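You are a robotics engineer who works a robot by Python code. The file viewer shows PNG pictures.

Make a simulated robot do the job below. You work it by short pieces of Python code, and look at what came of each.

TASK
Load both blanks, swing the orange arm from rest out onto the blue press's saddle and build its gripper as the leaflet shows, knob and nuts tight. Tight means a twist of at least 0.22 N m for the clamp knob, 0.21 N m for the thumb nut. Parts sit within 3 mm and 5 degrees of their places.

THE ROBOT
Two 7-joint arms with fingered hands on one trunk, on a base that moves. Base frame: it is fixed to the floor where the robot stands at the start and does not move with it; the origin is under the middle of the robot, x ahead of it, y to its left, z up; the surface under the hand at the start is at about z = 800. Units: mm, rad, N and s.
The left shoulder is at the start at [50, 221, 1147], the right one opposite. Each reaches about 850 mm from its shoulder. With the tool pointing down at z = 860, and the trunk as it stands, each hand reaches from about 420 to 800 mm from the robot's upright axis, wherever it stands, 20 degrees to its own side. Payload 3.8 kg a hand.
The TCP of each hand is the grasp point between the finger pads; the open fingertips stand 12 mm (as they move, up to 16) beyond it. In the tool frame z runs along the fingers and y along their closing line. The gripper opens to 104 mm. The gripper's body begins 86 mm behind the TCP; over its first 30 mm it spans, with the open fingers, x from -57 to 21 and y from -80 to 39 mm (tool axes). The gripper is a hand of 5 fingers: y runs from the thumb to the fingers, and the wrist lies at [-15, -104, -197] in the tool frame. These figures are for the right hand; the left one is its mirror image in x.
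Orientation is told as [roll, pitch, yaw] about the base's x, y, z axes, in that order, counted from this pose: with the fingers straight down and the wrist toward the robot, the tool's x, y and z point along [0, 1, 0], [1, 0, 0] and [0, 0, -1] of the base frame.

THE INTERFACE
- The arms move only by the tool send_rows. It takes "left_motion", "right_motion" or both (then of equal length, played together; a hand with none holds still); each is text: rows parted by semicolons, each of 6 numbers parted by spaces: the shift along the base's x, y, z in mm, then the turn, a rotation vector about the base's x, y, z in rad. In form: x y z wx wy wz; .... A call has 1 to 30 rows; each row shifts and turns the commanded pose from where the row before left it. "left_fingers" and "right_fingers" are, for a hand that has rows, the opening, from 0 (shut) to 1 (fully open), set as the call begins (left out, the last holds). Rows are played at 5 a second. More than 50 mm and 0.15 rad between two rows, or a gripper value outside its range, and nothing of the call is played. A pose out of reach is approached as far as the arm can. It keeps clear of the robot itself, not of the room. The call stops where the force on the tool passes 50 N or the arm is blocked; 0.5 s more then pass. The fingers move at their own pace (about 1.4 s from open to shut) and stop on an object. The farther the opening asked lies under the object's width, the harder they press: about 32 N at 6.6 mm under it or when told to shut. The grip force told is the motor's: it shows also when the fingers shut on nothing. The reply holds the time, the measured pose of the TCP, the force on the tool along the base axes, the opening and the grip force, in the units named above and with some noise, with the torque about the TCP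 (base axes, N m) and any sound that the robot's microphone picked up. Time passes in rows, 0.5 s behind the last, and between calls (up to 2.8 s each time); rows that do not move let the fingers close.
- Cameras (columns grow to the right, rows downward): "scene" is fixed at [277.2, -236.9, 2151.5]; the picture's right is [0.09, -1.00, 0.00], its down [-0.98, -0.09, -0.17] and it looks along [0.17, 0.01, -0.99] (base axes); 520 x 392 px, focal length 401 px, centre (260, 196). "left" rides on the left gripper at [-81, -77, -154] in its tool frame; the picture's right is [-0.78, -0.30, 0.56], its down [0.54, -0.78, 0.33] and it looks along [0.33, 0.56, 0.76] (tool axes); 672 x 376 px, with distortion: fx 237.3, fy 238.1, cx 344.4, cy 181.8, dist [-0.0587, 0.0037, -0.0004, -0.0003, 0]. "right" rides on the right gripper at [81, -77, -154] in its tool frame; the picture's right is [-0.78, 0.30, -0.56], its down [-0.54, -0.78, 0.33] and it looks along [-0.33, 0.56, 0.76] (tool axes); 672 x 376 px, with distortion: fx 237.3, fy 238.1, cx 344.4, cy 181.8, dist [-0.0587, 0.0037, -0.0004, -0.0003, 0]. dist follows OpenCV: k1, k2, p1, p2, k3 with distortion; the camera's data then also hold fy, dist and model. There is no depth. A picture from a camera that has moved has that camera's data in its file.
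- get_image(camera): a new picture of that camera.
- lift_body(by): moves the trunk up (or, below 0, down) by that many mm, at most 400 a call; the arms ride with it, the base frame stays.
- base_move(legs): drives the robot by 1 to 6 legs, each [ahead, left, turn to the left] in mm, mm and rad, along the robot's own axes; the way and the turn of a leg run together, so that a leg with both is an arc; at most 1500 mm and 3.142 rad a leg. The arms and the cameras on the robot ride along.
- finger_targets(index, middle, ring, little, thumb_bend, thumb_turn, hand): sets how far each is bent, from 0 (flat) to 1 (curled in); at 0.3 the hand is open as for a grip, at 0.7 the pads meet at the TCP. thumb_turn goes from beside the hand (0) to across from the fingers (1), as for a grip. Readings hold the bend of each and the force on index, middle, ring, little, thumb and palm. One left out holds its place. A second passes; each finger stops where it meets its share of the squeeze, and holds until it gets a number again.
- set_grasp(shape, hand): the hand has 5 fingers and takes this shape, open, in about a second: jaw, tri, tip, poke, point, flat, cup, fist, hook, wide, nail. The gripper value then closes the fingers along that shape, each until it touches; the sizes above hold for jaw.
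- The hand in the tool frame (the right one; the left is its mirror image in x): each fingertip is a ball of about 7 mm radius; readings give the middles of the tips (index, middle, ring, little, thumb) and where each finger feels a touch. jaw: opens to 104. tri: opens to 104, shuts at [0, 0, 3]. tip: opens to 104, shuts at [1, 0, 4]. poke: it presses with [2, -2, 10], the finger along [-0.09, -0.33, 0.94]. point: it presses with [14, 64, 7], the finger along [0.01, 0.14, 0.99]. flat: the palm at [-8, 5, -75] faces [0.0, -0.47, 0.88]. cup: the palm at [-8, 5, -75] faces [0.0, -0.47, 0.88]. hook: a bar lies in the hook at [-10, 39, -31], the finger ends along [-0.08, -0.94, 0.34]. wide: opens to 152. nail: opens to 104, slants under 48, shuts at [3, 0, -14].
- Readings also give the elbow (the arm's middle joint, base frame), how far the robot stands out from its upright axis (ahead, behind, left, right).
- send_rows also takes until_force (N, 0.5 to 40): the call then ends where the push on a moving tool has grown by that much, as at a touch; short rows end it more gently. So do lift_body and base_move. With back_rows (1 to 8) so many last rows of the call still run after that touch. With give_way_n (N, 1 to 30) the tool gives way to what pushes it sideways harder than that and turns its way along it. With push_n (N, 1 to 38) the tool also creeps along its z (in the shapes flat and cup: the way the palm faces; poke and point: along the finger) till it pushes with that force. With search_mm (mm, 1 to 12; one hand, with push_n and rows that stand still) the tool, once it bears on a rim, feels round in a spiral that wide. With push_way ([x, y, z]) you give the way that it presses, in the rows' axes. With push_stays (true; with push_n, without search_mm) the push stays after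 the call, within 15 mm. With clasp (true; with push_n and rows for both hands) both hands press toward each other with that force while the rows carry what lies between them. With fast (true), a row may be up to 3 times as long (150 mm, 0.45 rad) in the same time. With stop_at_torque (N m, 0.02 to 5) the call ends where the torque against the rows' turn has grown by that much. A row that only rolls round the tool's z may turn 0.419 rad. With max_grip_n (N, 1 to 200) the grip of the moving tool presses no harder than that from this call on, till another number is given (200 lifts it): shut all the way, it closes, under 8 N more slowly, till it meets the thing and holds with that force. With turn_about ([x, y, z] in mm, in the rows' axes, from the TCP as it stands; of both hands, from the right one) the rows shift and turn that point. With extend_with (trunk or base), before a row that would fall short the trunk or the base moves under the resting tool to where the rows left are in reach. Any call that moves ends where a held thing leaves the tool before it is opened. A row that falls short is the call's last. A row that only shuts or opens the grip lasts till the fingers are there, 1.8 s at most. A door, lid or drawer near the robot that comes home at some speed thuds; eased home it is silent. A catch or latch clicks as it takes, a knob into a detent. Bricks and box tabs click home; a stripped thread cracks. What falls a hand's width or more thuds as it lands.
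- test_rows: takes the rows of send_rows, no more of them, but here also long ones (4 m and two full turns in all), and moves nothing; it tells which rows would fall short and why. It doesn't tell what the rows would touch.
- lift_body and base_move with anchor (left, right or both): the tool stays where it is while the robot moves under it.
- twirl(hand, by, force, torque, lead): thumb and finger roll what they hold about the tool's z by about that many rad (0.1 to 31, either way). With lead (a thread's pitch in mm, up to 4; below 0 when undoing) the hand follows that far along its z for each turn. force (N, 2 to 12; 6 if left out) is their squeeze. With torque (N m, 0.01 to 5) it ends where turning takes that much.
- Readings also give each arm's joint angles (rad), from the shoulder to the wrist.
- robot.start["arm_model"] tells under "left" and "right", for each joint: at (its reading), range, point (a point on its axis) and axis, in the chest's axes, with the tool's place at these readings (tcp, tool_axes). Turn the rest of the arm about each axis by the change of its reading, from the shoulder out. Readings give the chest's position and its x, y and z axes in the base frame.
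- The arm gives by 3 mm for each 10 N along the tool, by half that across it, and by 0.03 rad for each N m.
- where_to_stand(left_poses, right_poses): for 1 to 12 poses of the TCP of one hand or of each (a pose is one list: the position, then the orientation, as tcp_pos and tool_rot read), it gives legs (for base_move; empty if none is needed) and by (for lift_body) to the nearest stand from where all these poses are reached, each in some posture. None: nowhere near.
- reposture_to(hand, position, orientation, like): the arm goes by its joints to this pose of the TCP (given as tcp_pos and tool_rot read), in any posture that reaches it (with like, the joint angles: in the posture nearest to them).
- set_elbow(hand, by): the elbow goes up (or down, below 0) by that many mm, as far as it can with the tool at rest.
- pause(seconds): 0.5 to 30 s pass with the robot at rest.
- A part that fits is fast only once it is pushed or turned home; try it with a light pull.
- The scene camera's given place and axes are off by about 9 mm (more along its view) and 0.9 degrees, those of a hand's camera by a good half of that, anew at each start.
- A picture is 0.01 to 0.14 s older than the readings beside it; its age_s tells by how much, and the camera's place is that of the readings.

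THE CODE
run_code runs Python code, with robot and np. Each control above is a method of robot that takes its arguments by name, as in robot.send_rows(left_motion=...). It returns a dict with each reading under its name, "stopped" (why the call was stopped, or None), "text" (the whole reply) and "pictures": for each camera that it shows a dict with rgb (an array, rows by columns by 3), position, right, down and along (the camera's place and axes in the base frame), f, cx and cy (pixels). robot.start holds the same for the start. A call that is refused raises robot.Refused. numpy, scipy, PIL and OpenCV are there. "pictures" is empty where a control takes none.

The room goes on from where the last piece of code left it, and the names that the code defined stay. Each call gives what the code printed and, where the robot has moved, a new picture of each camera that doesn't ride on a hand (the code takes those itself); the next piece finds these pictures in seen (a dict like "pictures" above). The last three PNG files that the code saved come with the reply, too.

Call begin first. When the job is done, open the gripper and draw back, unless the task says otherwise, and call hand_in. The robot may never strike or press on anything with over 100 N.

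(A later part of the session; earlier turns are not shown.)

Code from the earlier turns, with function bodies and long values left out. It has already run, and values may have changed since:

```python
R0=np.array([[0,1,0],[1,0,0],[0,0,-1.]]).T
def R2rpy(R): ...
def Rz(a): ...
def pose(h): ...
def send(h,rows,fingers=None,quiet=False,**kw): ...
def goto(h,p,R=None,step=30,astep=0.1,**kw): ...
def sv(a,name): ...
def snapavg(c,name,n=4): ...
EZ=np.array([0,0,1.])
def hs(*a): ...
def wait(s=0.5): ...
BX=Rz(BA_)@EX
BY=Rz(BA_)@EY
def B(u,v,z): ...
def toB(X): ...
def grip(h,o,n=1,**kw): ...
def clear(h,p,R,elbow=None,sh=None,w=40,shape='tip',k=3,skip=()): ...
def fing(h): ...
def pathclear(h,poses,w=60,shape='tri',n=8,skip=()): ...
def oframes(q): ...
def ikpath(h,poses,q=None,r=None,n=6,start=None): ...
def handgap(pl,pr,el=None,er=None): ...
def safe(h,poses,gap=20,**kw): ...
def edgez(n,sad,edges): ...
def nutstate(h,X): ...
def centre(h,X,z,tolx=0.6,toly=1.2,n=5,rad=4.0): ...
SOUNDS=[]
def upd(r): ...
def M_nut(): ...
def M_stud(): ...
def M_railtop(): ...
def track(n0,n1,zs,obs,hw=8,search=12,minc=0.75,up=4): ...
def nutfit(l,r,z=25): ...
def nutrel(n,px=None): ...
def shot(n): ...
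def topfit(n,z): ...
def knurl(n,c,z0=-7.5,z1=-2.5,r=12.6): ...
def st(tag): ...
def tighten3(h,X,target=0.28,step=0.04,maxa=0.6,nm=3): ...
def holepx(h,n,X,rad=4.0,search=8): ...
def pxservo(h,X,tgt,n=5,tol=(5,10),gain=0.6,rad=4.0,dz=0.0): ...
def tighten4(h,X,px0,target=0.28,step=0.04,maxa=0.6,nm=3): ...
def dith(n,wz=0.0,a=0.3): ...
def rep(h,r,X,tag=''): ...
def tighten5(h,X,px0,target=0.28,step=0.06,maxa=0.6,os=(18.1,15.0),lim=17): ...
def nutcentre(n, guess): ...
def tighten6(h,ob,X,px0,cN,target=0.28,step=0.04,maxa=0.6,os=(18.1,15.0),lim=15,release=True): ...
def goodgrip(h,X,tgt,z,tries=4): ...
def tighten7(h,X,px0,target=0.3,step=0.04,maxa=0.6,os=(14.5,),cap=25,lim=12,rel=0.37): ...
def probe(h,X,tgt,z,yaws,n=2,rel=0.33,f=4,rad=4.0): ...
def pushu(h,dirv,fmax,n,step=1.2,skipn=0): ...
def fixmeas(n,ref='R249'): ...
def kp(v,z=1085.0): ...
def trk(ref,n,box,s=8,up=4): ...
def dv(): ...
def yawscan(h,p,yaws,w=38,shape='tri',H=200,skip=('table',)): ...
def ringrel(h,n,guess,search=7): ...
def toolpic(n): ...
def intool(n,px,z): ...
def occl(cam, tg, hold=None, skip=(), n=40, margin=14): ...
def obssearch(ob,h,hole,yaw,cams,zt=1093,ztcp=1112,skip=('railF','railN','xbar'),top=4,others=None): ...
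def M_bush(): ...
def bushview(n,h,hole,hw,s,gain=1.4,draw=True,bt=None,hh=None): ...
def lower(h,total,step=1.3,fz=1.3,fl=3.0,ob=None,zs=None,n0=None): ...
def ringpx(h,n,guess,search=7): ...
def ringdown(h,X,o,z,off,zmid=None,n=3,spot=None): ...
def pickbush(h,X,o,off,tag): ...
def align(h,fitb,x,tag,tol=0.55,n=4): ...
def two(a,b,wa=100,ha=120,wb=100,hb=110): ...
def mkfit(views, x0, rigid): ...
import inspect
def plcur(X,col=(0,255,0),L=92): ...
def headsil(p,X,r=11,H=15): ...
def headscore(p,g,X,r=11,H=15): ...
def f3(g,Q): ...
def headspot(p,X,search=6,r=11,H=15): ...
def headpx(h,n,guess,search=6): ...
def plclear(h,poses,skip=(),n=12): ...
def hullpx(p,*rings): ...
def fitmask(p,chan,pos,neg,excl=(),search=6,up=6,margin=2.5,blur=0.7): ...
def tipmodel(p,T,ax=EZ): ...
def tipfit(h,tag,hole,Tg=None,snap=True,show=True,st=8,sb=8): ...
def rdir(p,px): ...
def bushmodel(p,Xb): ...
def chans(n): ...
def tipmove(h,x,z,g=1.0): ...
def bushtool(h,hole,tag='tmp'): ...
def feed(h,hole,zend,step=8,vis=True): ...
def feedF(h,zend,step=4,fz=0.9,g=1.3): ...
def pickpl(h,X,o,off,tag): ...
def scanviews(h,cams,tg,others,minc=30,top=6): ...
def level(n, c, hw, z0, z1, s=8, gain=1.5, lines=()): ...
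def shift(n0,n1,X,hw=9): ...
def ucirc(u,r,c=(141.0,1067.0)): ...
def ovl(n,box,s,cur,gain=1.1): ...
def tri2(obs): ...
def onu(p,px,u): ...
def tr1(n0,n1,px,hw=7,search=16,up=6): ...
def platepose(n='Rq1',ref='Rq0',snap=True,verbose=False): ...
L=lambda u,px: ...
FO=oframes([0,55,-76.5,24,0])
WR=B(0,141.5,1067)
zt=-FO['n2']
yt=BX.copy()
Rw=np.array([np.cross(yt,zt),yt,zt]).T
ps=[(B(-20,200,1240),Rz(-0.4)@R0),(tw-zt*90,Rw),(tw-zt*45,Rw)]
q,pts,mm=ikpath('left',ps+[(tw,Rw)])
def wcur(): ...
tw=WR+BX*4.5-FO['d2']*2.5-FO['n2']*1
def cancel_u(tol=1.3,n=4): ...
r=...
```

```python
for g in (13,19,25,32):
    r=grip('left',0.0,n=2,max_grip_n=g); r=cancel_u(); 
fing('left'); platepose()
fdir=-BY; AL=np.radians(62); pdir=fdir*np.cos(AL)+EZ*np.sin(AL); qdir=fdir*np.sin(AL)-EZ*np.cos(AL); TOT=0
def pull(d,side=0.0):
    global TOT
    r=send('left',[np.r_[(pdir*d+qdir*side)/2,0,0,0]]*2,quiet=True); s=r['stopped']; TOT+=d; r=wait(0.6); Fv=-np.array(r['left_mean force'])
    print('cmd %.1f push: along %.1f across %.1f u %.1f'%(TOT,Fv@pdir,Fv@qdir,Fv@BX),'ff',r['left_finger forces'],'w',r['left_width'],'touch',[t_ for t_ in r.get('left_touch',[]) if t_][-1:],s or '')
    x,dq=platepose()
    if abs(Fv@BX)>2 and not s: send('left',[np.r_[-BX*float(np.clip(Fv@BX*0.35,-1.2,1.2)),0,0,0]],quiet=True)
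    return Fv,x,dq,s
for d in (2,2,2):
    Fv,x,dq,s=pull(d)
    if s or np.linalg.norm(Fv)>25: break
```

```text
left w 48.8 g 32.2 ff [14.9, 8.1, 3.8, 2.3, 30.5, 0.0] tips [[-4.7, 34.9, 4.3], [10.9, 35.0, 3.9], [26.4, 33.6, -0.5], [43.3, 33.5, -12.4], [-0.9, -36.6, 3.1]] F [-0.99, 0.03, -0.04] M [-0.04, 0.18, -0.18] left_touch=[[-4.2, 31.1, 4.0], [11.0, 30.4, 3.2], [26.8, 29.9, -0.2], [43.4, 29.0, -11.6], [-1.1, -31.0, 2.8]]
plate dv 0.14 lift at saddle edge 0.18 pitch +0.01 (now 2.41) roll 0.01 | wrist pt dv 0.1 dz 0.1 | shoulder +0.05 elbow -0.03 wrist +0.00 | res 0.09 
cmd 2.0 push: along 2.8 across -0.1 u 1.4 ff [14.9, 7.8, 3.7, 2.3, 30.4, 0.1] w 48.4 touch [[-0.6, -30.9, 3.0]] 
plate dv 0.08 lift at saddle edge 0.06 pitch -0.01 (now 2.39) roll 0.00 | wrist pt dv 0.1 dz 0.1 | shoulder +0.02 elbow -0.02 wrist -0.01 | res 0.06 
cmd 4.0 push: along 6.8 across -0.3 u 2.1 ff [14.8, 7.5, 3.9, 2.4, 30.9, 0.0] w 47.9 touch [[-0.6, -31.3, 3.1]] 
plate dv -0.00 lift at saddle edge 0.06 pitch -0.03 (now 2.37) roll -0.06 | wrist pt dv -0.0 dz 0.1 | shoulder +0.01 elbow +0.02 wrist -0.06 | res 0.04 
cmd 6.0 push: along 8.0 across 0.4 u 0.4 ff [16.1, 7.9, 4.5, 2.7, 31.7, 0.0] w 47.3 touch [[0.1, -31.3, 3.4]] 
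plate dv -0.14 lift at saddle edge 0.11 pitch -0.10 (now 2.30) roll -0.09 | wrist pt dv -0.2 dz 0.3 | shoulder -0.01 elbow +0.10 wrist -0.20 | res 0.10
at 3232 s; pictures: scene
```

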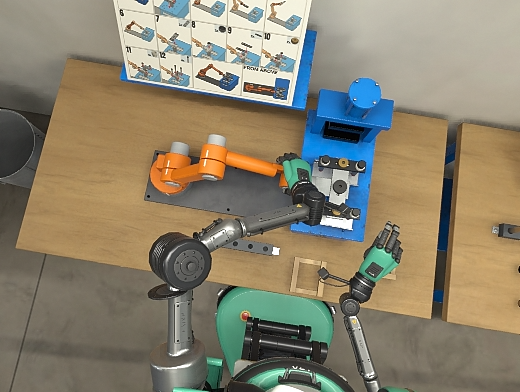

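```python
for i in range(8):
    Fv,x,dq,s=pull(2.2)
    if s or np.linalg.norm(Fv)>28 or dq[1]>1.2 or dq[0]>0.3: break
snapavg('left','Lw2',3); sv(hs(ovl('Lw1',(280,160,420,320),6,[]),ovl('Lw2',(280,160,420,320),6,[])),'a.png')
```

```text
cmd 8.2 push: along 12.1 across -0.1 u 0.6 ff [16.1, 7.8, 4.5, 2.6, 31.4, 0.1] w 47.0 touch [[-1.1, -32.4, 2.5]] 
plate dv -0.24 lift at saddle edge 0.12 pitch -0.18 (now 2.22) roll -0.11 | wrist pt dv -0.3 dz 0.5 | shoulder -0.02 elbow +0.17 wrist -0.33 | res 0.14 
cmd 10.4 push: along 15.1 across -1.1 u 0.7 ff [15.8, 7.5, 4.4, 2.5, 31.1, 0.1] w 46.6 touch [[-1.6, -31.4, 3.4]] 
plate dv -0.35 lift at saddle edge 0.12 pitch -0.25 (now 2.15) roll -0.14 | wrist pt dv -0.4 dz 0.6 | shoulder -0.03 elbow +0.23 wrist -0.45 | res 0.19 
cmd 12.6 push: along 18.6 across -1.1 u 1.3 ff [15.8, 7.5, 4.0, 1.8, 30.4, 0.0] w 46.8 touch [[-1.4, -31.5, 2.7]] 
plate dv -0.43 lift at saddle edge 0.19 pitch -0.29 (now 2.11) roll -0.13 | wrist pt dv -0.5 dz 0.8 | shoulder -0.04 elbow +0.29 wrist -0.54 | res 0.22 
cmd 14.8 push: along 19.9 across -1.9 u -0.7 ff [16.6, 8.4, 4.2, 1.9, 30.2, 0.0] w 46.4 touch [[-0.8, -30.6, 3.4]] 
plate dv -0.46 lift at saddle edge 0.21 pitch -0.43 (now 1.97) roll -0.21 | wrist pt dv -0.5 dz 1.1 | shoulder -0.02 elbow +0.35 wrist -0.75 | res 0.30 
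cmd 17.0 push: along 21.9 across -2.5 u -1.1 ff [16.4, 8.3, 4.1, 2.0, 30.2, 0.0] w 46.4 touch [[-1.4, -30.7, 3.4]] 
plate dv -0.50 lift at saddle edge 0.23 pitch -0.45 (now 1.95) roll -0.22 | wrist pt dv -0.5 dz 1.2 | shoulder -0.03 elbow +0.37 wrist -0.80 | res 0.27 
cmd 19.2 push: along 22.0 across -1.9 u -0.6 ff [16.4, 8.3, 4.1, 1.8, 30.2, 0.0] w 46.4 touch [[-1.0, -31.7, 2.6]] 
plate dv -0.54 lift at saddle edge 0.18 pitch -0.48 (now 1.92) roll -0.20 | wrist pt dv -0.6 dz 1.2 | shoulder -0.04 elbow +0.39 wrist -0.83 | res 0.26 
cmd 21.4 push: along 21.3 across -1.5 u 1.7 ff [15.8, 7.8, 3.9, 1.1, 30.5, 0.0] w 46.5 touch [[-1.1, -30.1, 3.3]] 
plate dv -0.47 lift at saddle edge 0.24 pitch -0.49 (now 1.91) roll -0.07 | wrist pt dv -0.5 dz 1.3 | shoulder -0.01 elbow +0.38 wrist -0.86 | res 0.16 
cmd 23.6 push: along 20.5 across -1.4 u 2.0 ff [16.0, 8.0, 4.1, 0.3, 30.2, 0.1] w 46.5 touch [[-0.5, -31.3, 2.6]] 
plate dv -0.53 lift at saddle edge 0.16 pitch -0.53 (now 1.87) roll -0.15 | wrist pt dv -0.6 dz 1.3 | shoulder -0.03 elbow +0.40 wrist -0.91 | res 0.18
at 3243 s; pictures: scene, a.png
```

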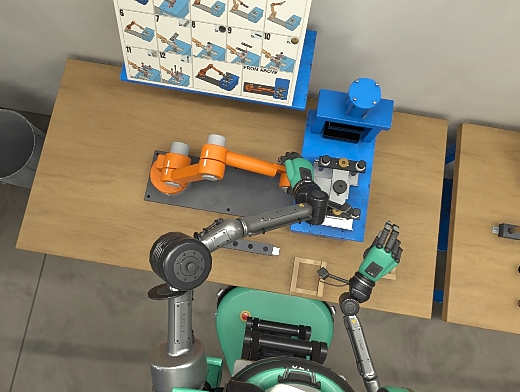

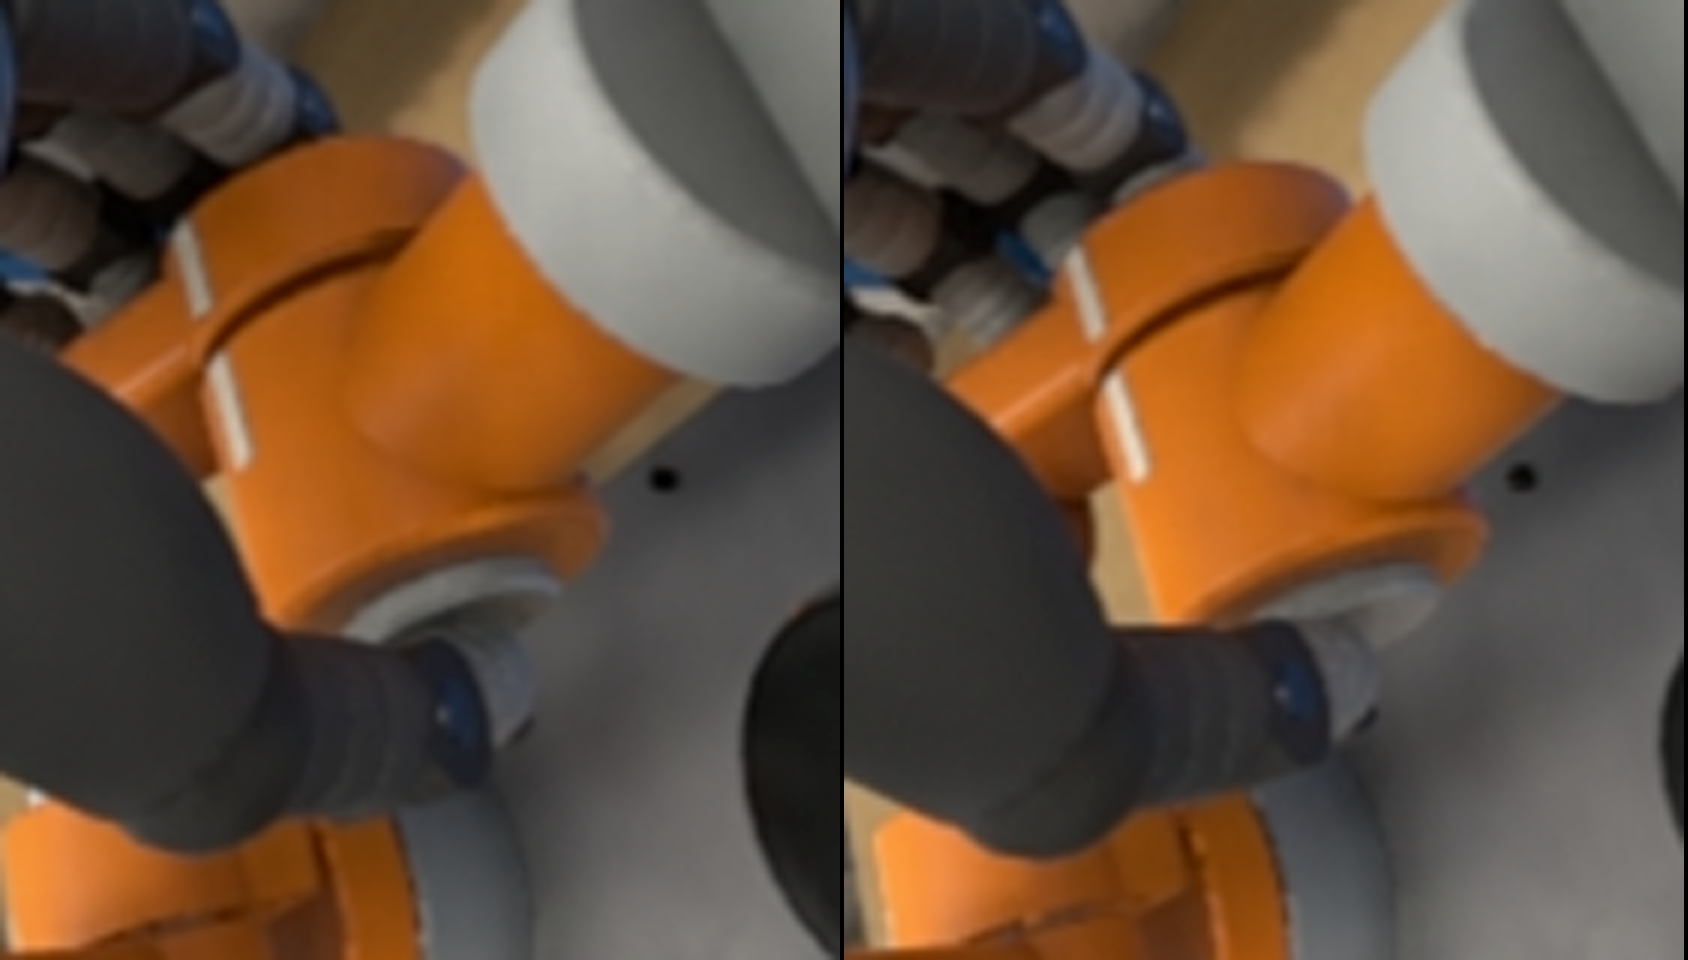

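```python
def relax(tol=2.0,n=12):
    for i in range(n):
        r=wait(0.6); Fv=np.array(r['left_mean force'])
        if np.linalg.norm(Fv)<tol: break
        d=Fv*0.45; d*=min(1,3.5/np.linalg.norm(d)); send('left',[np.r_[d/2,0,0,0]]*2,quiet=True)
    print('relaxed',Fv,toB(pose('left')[0]))
relax(); platepose()
for g in (20,10,5): grip('left',0.0,n=2,max_grip_n=g); 
grip('left',0.62,n=3); grip('left',0.78,n=3); fing('left'); platepose()
tw2=WR+BX*4.5-FO['d2']*2.5-FO['n2']*22
print(clear('left',tw2,Rw,w=80,shape='jaw',k=6,skip=('o_wr','o_fore')),handgap((tw2,Rw),pose('right')),ikpath('left',[(tw2,Rw)])[2])
```

```text
relaxed [0.05 0.26 0.84] [   3.88  140.29 1077.5 ]
plate dv 0.04 lift at saddle edge 0.03 pitch -0.44 (now 1.96) roll -0.04 | wrist pt dv -0.0 dz 1.0 | shoulder +0.08 elbow +0.13 wrist -0.65 | res 0.09 
left w 84.0 g 0.1 ff [0.0, 0.0, 0.0, 0.0, 0.1, 0.0] tips [[-5.7, 47.9, 4.0], [11.3, 48.4, 3.8], [28.1, 47.0, 1.4], [42.9, 48.6, -14.4], [1.4, -49.6, 3.3]] F [0.12, 0.13, -0.12] M [0.0, -0.01, -0.01]
plate dv 0.03 lift at saddle edge 0.11 pitch -0.39 (now 2.01) roll 0.02 | wrist pt dv -0.0 dz 0.9 | shoulder +0.08 elbow +0.13 wrist -0.60 | res 0.10 
[(18, 'o_link', 'thumb'), (38, 'o_fl', 'thumb'), (38, 'plNp', 'cam'), (39, 'nutN', 'cam'), (44, 'stA', 'cam'), (47, 'railN', 'thumb')] (119, 'cam', 'finger') 0.35611295480095695
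at 3254 s; pictures: scene
```

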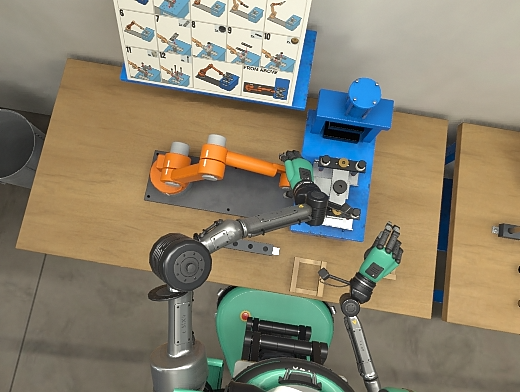

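```python
r=goto('left',tw2,Rw,step=4,until_force=3); wait(0.6); fing('left')
assert not r['stopped']
grip('left',0.66,n=2,max_grip_n=3)
for g in (3,5,8,13):
    r=grip('left',0.0,n=2,max_grip_n=g); r=cancel_u(); fing('left')
snapavg('left','Lw3',4); sv(ovl('Lw3',(240,100,480,340),5,[]),'a.png'); platepose()
```

```text
t=3256.2 left pos [519.1, -297.7, 1047.3] rot [0.379, 0.001, -0.06] F [0.5, 0.1, -0.2] M [0.0, 0.01, -0.01] w 84.1 g 0.0 stop: None left joints allow a turn about the tool's z of=[2.094, -1.571]
left w 84.1 g 0.0 ff [0.0, 0.1, 0.0, 0.1, 0.0, 0.1] tips [[-5.7, 47.9, 4.0], [11.3, 48.4, 3.8], [28.1, 47.0, 1.4], [42.9, 48.6, -14.4], [1.4, -49.6, 3.3]] F [0.15, 0.05, -0.24] M [0.02, 0.01, -0.02]
left w 55.9 g 3.0 ff [1.0, 0.7, 1.1, 1.3, 2.9, 0.1] tips [[-5.2, 34.5, 4.0], [11.1, 34.4, 3.5], [27.3, 32.8, 1.1], [42.0, 43.4, -12.6], [0.1, -34.7, 4.3]] F [0.45, 1.62, -0.2] M [0.02, 0.05, -0.04] left_touch=[[-6.0, 30.0, 1.0], [8.0, 29.9, 0.3], [28.4, 27.9, -4.0], [44.0, 27.7, -39.0], [-0.1, -31.8, -8.2]]
left w 52.7 g 4.7 ff [1.8, 1.3, 0.7, 1.6, 4.9, 0.0] tips [[-5.5, 34.1, 3.6], [11.3, 32.4, 3.9], [27.9, 32.0, 0.4], [40.8, 43.2, -13.2], [0.4, -35.5, 2.6]] F [1.2, 2.05, -0.11] M [0.01, 0.05, -0.1] left_touch=[[-6.0, 30.3, 1.0], [9.0, 29.9, -1.8], [28.2, 27.9, -3.2], [44.7, 28.8, -39.9], [-1.2, -31.8, -8.0]]
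left w 52.5 g 7.9 ff [3.0, 1.4, 0.9, 4.6, 8.8, 0.0] tips [[-5.5, 33.3, 4.0], [11.0, 32.9, 3.1], [27.8, 30.6, 0.1], [42.0, 42.0, -12.2], [0.4, -35.5, 2.6]] F [-0.28, 2.8, 0.44] M [-0.04, 0.09, -0.13] left_touch=[[-4.7, 29.0, 0.9], [7.9, 28.9, -1.1], [27.9, 26.9, -3.6], [44.0, 26.6, -39.5], [-1.3, -33.1, -8.1]]
left w 51.2 g 12.6 ff [5.5, 1.9, 2.3, 4.5, 13.4, 0.0] tips [[-5.5, 33.3, 4.0], [11.4, 31.3, 3.9], [27.4, 29.8, 0.2], [41.7, 43.2, -12.3], [0.3, -34.2, 2.7]] F [-0.74, 3.0, -0.2] M [0.04, 0.09, -0.15] left_touch=[[-5.7, 28.7, 1.3], [9.0, 29.4, -1.1], [28.2, 27.8, -3.7], [44.3, 27.0, -39.8], [-0.6, -33.2, -8.7]]
plate dv -0.01 lift at saddle edge -0.11 pitch -0.45 (now 1.95) roll -0.09 | wrist pt dv -0.1 dz 0.9 | shoulder +0.06 elbow +0.14 wrist -0.65 | res 0.10
at 3267 s; pictures: scene, a.png
```

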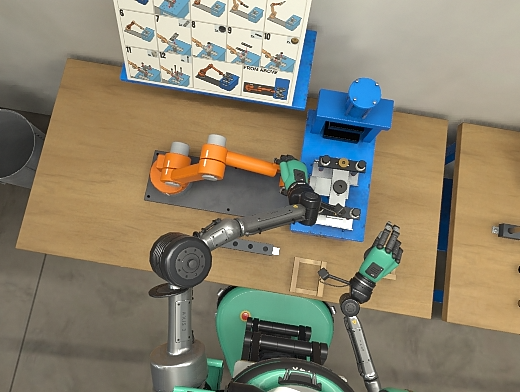

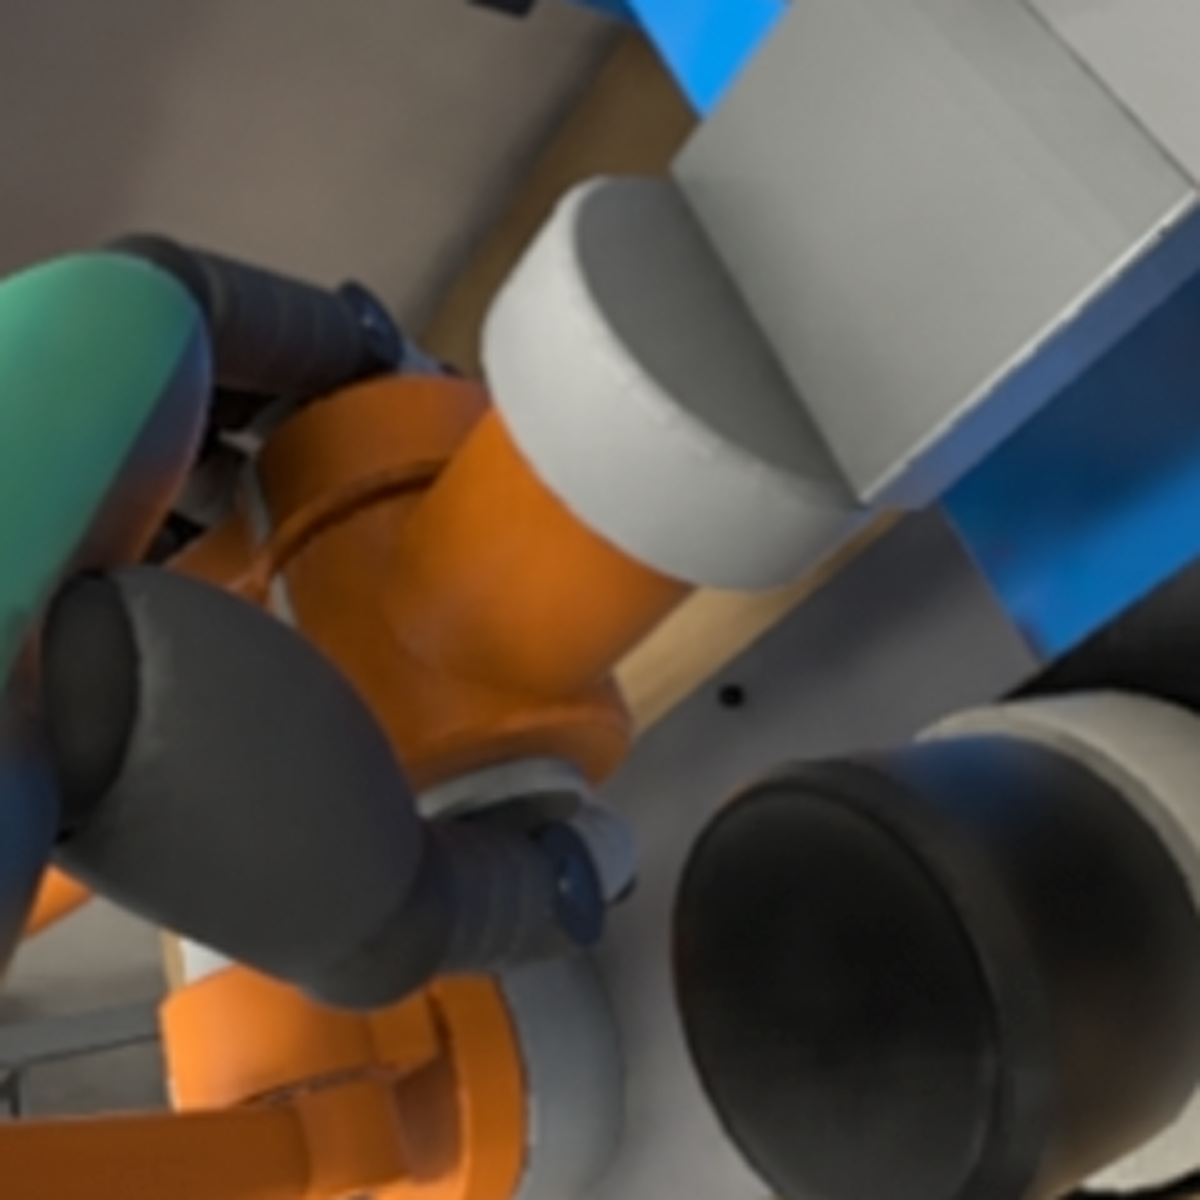

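```python
send('left',[np.r_[pdir*1.5,0,0,0]],quiet=True)
for g in (19,25,32):
    r=grip('left',0.0,n=2,max_grip_n=g); r=cancel_u(); 
fing('left'); platepose(); TOT=0
for i in range(14):
    Fv,x,dq,s=pull(2.5 if i<5 else 1.8)
    if s or np.linalg.norm(Fv)>33 or dq[1]>1.3 or dq[0]>0.35: break
snapavg('left','Lw4',3); sv(hs(ovl('Lw3',(270,150,410,310),6,[]),ovl('Lw4',(270,150,410,310),6,[])),'a.png'); fing('left')
```

```text
left w 45.8 g 31.8 ff [17.3, 7.6, 5.1, 6.4, 32.5, 0.0] tips [[-6.8, 33.7, 4.0], [10.4, 28.7, 3.5], [27.5, 29.6, 0.3], [41.6, 42.8, -13.4], [0.0, -29.9, 2.3]] F [0.99, 3.56, -4.21] M [0.09, 0.13, -0.23] left_touch=[[-6.9, 32.5, -0.6], [9.4, 32.0, -2.9], [28.0, 28.6, -5.8], [44.6, 29.3, -41.8], [-0.7, -30.6, -10.6]]
plate dv -0.26 lift at saddle edge 0.07 pitch -0.54 (now 1.86) roll -0.11 | wrist pt dv -0.3 dz 1.2 | shoulder +0.03 elbow +0.29 wrist -0.86 | res 0.12 
cmd 2.5 push: along 9.0 across 0.7 u -0.3 ff [18.0, 8.1, 5.4, 4.7, 32.3, 0.0] w 45.7 touch [[-0.8, -29.0, -8.9]] 
plate dv -0.41 lift at saddle edge 0.13 pitch -0.50 (now 1.90) roll -0.09 | wrist pt dv -0.5 dz 1.2 | shoulder -0.01 elbow +0.34 wrist -0.83 | res 0.12 
cmd 5.0 push: along 14.5 across -1.0 u -0.7 ff [18.7, 8.4, 5.9, 4.1, 33.2, 0.0] w 45.7 touch [[-0.9, -30.6, -10.6]] 
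plate dv -0.49 lift at saddle edge 0.24 pitch -0.60 (now 1.80) roll -0.10 | wrist pt dv -0.6 dz 1.5 | shoulder -0.00 elbow +0.42 wrist -1.01 | res 0.22 
cmd 7.5 push: along 16.9 across -0.3 u -0.2 ff [18.1, 9.2, 5.2, 4.8, 34.8, 0.0] w 45.4 touch [[-1.1, -30.0, -9.6]] 
plate dv -0.62 lift at saddle edge 0.19 pitch -0.65 (now 1.75) roll -0.15 | wrist pt dv -0.7 dz 1.6 | shoulder -0.03 elbow +0.48 wrist -1.09 | res 0.22 
cmd 10.0 push: along 20.1 across 0.2 u 0.2 ff [18.1, 9.5, 5.3, 4.7, 35.3, 0.1] w 45.4 touch [[-0.8, -30.5, -9.1]] 
plate dv -0.81 lift at saddle edge 0.26 pitch -0.70 (now 1.70) roll -0.14 | wrist pt dv -0.9 dz 1.7 | shoulder -0.06 elbow +0.58 wrist -1.22 | res 0.26 
cmd 12.5 push: along 23.5 across -0.0 u 0.5 ff [18.5, 9.9, 5.5, 4.4, 36.0, 0.0] w 45.1 touch [[-0.3, -30.1, -9.4]] 
plate dv -0.88 lift at saddle edge 0.33 pitch -0.81 (now 1.59) roll -0.12 | wrist pt dv -1.0 dz 2.0 | shoulder -0.05 elbow +0.65 wrist -1.41 | res 0.29 
cmd 14.3 push: along 25.7 across -0.1 u 0.7 ff [18.6, 10.2, 5.6, 4.3, 36.4, 0.0] w 45.1 touch [[-1.0, -30.0, -9.1]] 
plate dv -0.97 lift at saddle edge 0.33 pitch -0.88 (now 1.52) roll -0.12 | wrist pt dv -1.1 dz 2.2 | shoulder -0.06 elbow +0.71 wrist -1.53 | res 0.27 
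cmd 16.1 push: along 28.2 across -1.1 u 0.9 ff [19.0, 10.2, 5.8, 3.9, 36.7, 0.1] w 44.9 touch [[-1.4, -29.6, -9.4]] 
plate dv -1.06 lift at saddle edge 0.34 pitch -0.98 (now 1.42) roll -0.14 | wrist pt dv -1.2 dz 2.4 | shoulder -0.07 elbow +0.78 wrist -1.69 | res 0.35 
cmd 17.9 push: along 29.1 across -0.7 u 0.9 ff [18.7, 10.2, 6.0, 3.7, 36.7, 0.0] w 44.9 touch [[-1.2, -29.6, -8.3]] 
plate dv -1.39 lift at saddle edge 0.18 pitch -1.60 (now 0.80) roll -0.21 | wrist pt dv -1.6 dz 3.6 | shoulder -0.06 elbow +1.09 wrist -2.63 | res 0.30 
cmd 19.7 push: along 29.5 across -0.6 u 1.1 ff [18.8, 10.3, 6.1, 3.5, 36.6, 0.0] w 44.9 touch [[-0.5, -29.4, -9.5]] 
plate dv -1.74 lift at saddle edge -0.35 pitch -2.11 (now 0.29) roll -0.60 | wrist pt dv -2.0 dz 4.1 | shoulder -0.11 elbow +1.32 wrist -3.32 | res 0.24 [1.0, 1.0, 0.99, 0.99, 0.83, 1.0, 0.95]
left w 44.9 g 31.8 ff [18.8, 10.3, 6.1, 3.5, 36.6, 0.0] tips [[-6.8, 33.7, 4.0], [10.4, 28.7, 3.5], [28.5, 31.5, 1.0], [42.6, 41.9, -12.4], [-0.8, -30.1, 1.9]] F [-0.27, 13.34, -26.29] M [-0.19, 0.07, -0.26] left_touch=[[-7.0, 31.3, -1.3], [8.2, 32.7, -2.4], [27.9, 30.2, -5.7], [45.9, 29.8, -40.9], [-0.5, -29.4, -9.5]]
at 3285 s; pictures: scene, a.png
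```

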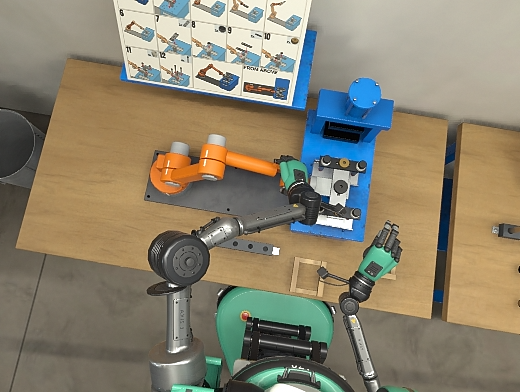

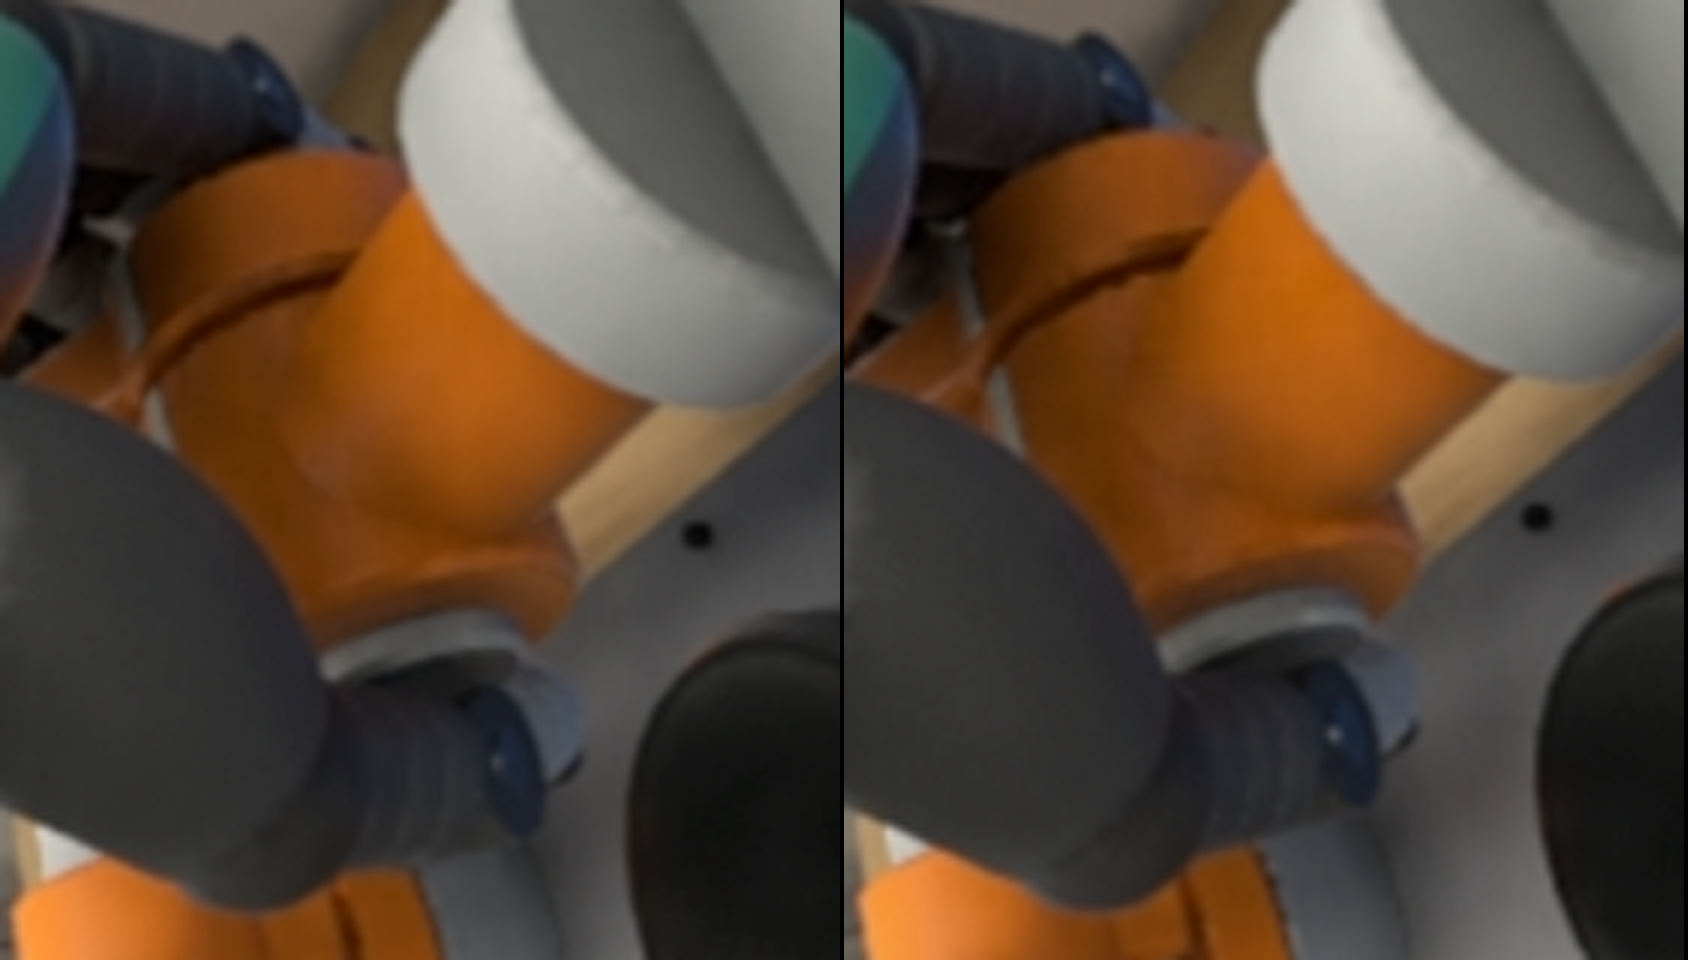

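```python
src=inspect.getsource(platepose).replace('if m<0.85: continue','if m<0.72: continue'); exec(src)
for i in range(7):
    Fv,x,dq,s=pull(1.2)
    if s or np.linalg.norm(Fv)>33.5 or dq[0]>0.25: break
sv(level('Rq1',B(0,0,1065),100,1030,1110,9,gain=1.3),'a.png'); fing('left')
```

```text
cmd 20.9 push: along 31.3 across -1.3 u 1.0 ff [18.7, 10.5, 6.5, 3.4, 37.0, 0.0] w 44.7 touch [[0.7, -30.0, -9.8]] 
plate dv -2.03 lift at saddle edge 0.30 pitch -2.53 (now -0.13) roll -0.24 | wrist pt dv -2.3 dz 5.7 | shoulder -0.05 elbow +1.66 wrist -4.14 | res 0.27 [1.0, 1.0, 0.99, 0.99, 0.78, 1.0, 0.88]
cmd 22.1 push: along 32.3 across -0.5 u 1.7 ff [18.7, 10.5, 6.6, 3.4, 37.2, 0.0] w 44.7 touch [[0.7, -30.4, -8.6]] 
plate dv -1.14 lift at saddle edge -6.22 pitch -2.64 (now -0.24) roll -5.27 | wrist pt dv -1.4 dz -0.6 | shoulder -0.38 elbow +0.46 wrist -2.72 | res 4.56 [1.0, 1.0, 0.99, 0.99, 0.8, 1.0, 0.88]
cmd 23.3 push: along 33.1 across -2.0 u 0.9 ff [19.1, 10.5, 6.7, 3.4, 37.1, 0.0] w 44.8 touch [[-0.4, -30.0, -9.4]] 
plate dv -2.17 lift at saddle edge 0.70 pitch -2.43 (now -0.03) roll -0.25 | wrist pt dv -2.4 dz 5.8 | shoulder -0.07 elbow +1.74 wrist -4.10 | res 0.30 [1.0, 1.0, 0.99, 0.99, 0.78, 1.0, 0.87]
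cmd 24.5 push: along 34.9 across -1.6 u 1.1 ff [18.8, 10.9, 6.8, 3.4, 37.2, 0.0] w 44.7 touch [[-0.4, -29.8, -9.7]] 
plate dv -2.30 lift at saddle edge 1.60 pitch -2.47 (now -0.07) roll -0.27 | wrist pt dv -2.6 dz 6.8 | shoulder -0.02 elbow +1.92 wrist -4.38 | res 0.30 [1.0, 1.0, 0.97, 0.98, 0.76, 1.0, 0.84]
left w 44.7 g 31.9 ff [18.8, 10.9, 6.8, 3.4, 37.2, 0.0] tips [[-6.8, 33.7, 4.0], [10.6, 29.1, 3.8], [28.5, 31.5, 1.0], [42.5, 41.2, -11.9], [-1.1, -31.8, 1.9]] F [-0.24, 15.04, -31.51] M [-0.18, 0.11, -0.25] left_touch=[[-7.1, 32.1, -0.6], [8.8, 32.9, -3.4], [27.6, 29.8, -4.9], [45.0, 29.5, -39.8], [-0.4, -29.8, -9.7]]
at 3290 s; pictures: scene, a.png
```

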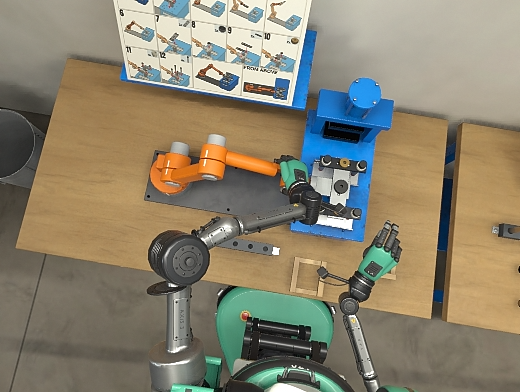

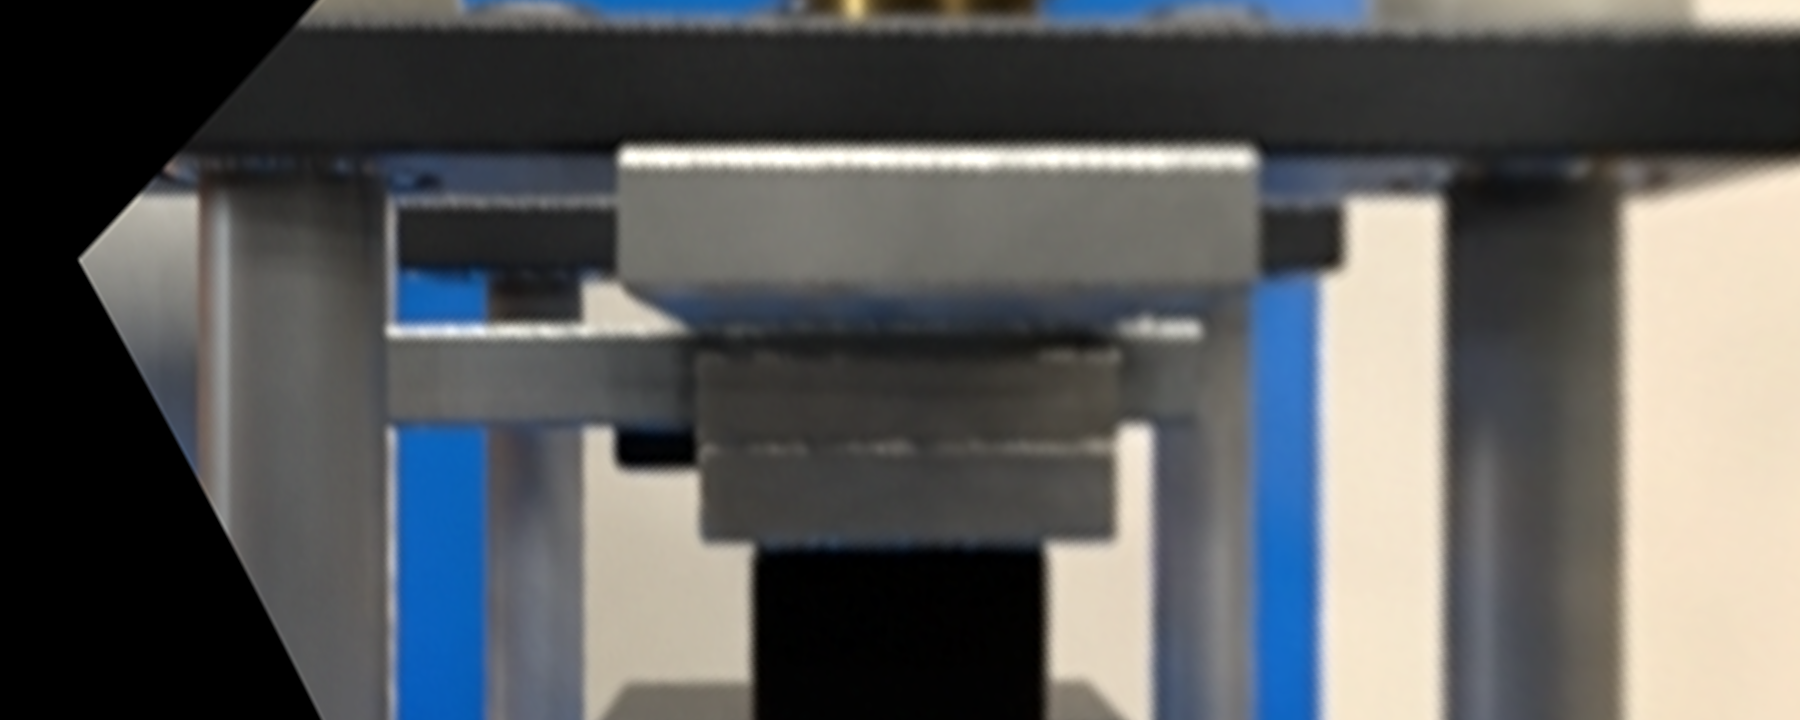

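```python
snapavg('right','Rq2',4)
for i in range(5):
    Fv,x,dq,s=pull(-4)
    if np.linalg.norm(Fv)<8: break
relax(); platepose(verbose=True)
sv(level('Rq1',B(0,0,1065),100,1030,1110,9,gain=1.3),'a.png')
```

```text
cmd 20.5 push: along 28.6 across -0.5 u 0.9 ff [18.1, 10.1, 6.2, 3.9, 35.6, 0.0] w 44.7 touch [[-0.4, -29.9, -9.2]] 
plate dv -2.13 lift at saddle edge 1.35 pitch -2.36 (now 0.04) roll -0.26 | wrist pt dv -2.4 dz 6.3 | shoulder -0.02 elbow +1.78 wrist -4.13 | res 0.35 [1.0, 1.0, 0.99, 0.98, 0.77, 1.0, 0.85]
cmd 16.5 push: along 23.7 across 0.0 u 0.8 ff [17.6, 9.4, 5.9, 4.4, 34.2, 0.1] w 44.6 touch [[0.2, -29.5, -9.0]] 
plate dv -1.99 lift at saddle edge 1.27 pitch -2.29 (now 0.11) roll -0.23 | wrist pt dv -2.2 dz 6.1 | shoulder -0.00 elbow +1.70 wrist -3.99 | res 0.28 [1.0, 1.0, 0.99, 0.99, 0.79, 1.0, 0.88]
cmd 12.5 push: along 17.8 across 0.2 u 0.6 ff [17.8, 8.8, 5.5, 4.8, 33.5, 0.0] w 44.6 touch [[0.5, -29.9, -9.8]] 
plate dv -1.86 lift at saddle edge 1.02 pitch -2.23 (now 0.17) roll -0.24 | wrist pt dv -2.1 dz 5.7 | shoulder -0.00 elbow +1.59 wrist -3.82 | res 0.25 [1.0, 1.0, 0.99, 0.98, 0.81, 1.0, 0.92]
cmd 8.5 push: along 12.0 across 2.9 u 1.9 ff [17.1, 8.5, 4.8, 5.2, 33.6, 0.0] w 44.9 touch [[0.1, -29.7, -9.5]] 
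plate dv -1.66 lift at saddle edge 0.72 pitch -2.20 (now 0.20) roll -0.14 | wrist pt dv -1.9 dz 5.4 | shoulder +0.01 elbow +1.47 wrist -3.69 | res 0.37 [1.0, 1.0, 0.99, 0.99, 0.81, 1.0, 0.95]
cmd 4.5 push: along 7.3 across 2.7 u 1.3 ff [17.0, 7.9, 4.4, 5.8, 32.9, 0.1] w 44.7 touch [[0.0, -29.5, -10.9]] 
plate dv -1.63 lift at saddle edge -0.13 pitch -2.35 (now 0.05) roll -0.10 | wrist pt dv -1.9 dz 4.8 | shoulder -0.03 elbow +1.38 wrist -3.71 | res 0.33 [1.0, 1.0, 0.99, 0.99, 0.81, 1.0, 0.98]
relaxed [-0.31  0.7  -0.05] [   5.04  152.58 1047.3 ]
plate dv -1.40 lift at saddle edge -0.21 pitch -2.34 (now 0.06) roll -0.12 | wrist pt dv -1.6 dz 4.7 | shoulder +0.02 elbow +1.28 wrist -3.64 | res 0.28 [1.0, 1.0, 0.99, 0.99, 0.85, 1.0, 0.98]
at 3300 s; pictures: scene, a.png
```

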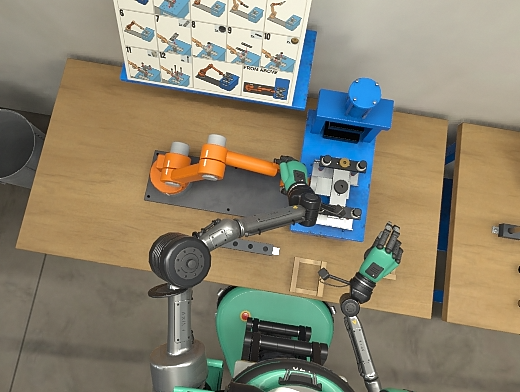

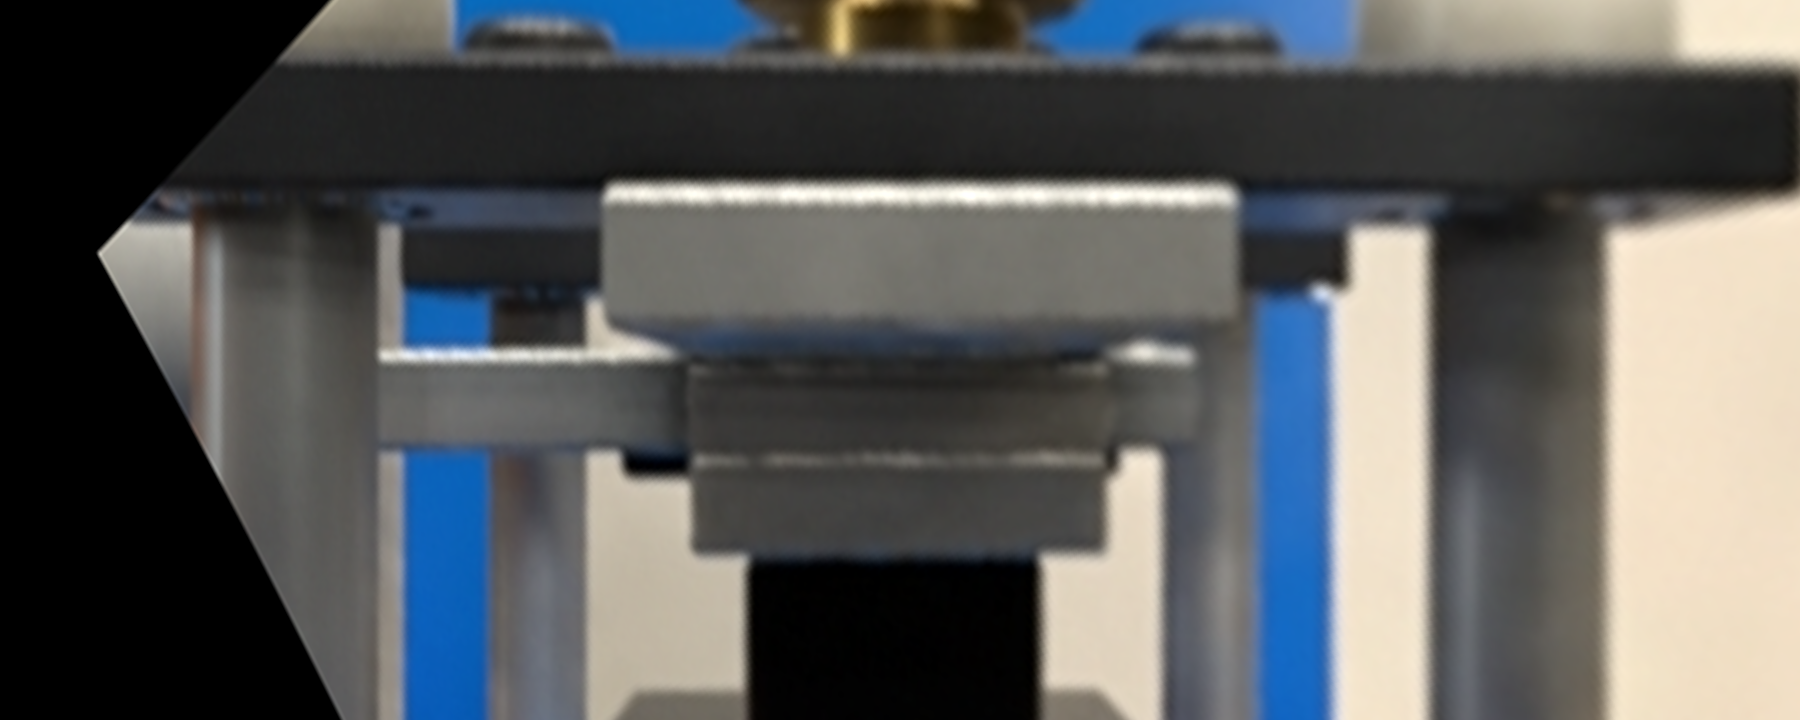

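```python
for g in (24,16,10,5):
    grip('left',0.0,n=2,max_grip_n=g); relax(tol=1.5,n=4)
grip('left',0.6,n=3); fing('left'); grip('left',0.7,n=2); grip('left',0.8,n=3); fing('left'); platepose()
t,R=pose('left'); print(toB(t),toB(tw2))
r=goto('left',tw-zt*60,Rw,step=5,until_force=3); wait(0.6); platepose(verbose=True)
snapavg('left','Lw5',4); sv(ovl('Lw5',(240,100,480,340),5,[]),'a.png'); print(SOUNDS)
```

```text
relaxed [ 0.65 -0.17 -0.43] [   5.35  152.5  1047.2 ]
relaxed [ 0.81 -0.05  1.22] [   4.93  152.87 1049.  ]
relaxed [ 0.42  0.08 -0.85] [   5.23  152.79 1049.2 ]
relaxed [-0.19 -0.33 -0.03] [   5.98  152.03 1048.6 ]
left w 61.8 g 0.1 ff [0.0, 0.0, 0.1, 0.0, 0.0, 0.0] tips [[-5.8, 38.2, 3.5], [11.6, 37.1, 3.5], [28.3, 38.9, 0.1], [43.2, 45.5, -14.1], [1.6, -38.3, 2.8]] F [0.49, -0.22, 0.27] M [-0.01, 0.03, 0.02]
left w 83.4 g 0.1 ff [0.1, 0.0, 0.0, 0.2, 0.0, 0.0] tips [[-5.9, 49.4, 4.5], [11.0, 48.0, 3.5], [26.5, 49.1, 0.4], [43.3, 48.8, -15.0], [-0.1, -49.8, 2.8]] F [0.44, 0.13, 0.3] M [0.01, 0.04, 0.01]
plate dv -1.38 lift at saddle edge -0.12 pitch -2.26 (now 0.14) roll -0.06 | wrist pt dv -1.6 dz 4.6 | shoulder +0.02 elbow +1.26 wrist -3.53 | res 0.26 
[   5.9   151.63 1048.5 ] [   4.5   151.89 1047.45]
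t=3316.2 left pos [518.4, -326.0, 1121.7] rot [0.377, 0.0, -0.059] F [-0.3, -0.1, 0.2] M [-0.01, -0.03, -0.01] w 83.4 g 0.0 stop: None left joints allow a turn about the tool's z of=[1.92, -1.396]
plate dv -1.31 lift at saddle edge -0.16 pitch -2.22 (now 0.18) roll -0.07 | wrist pt dv -1.5 dz 4.5 | shoulder +0.02 elbow +1.21 wrist -3.45 | res 0.30 [1.0, 1.0, 0.99, 0.99, 0.88, 1.0, 0.98]
[]
at 3317 s; pictures: scene, a.png
```

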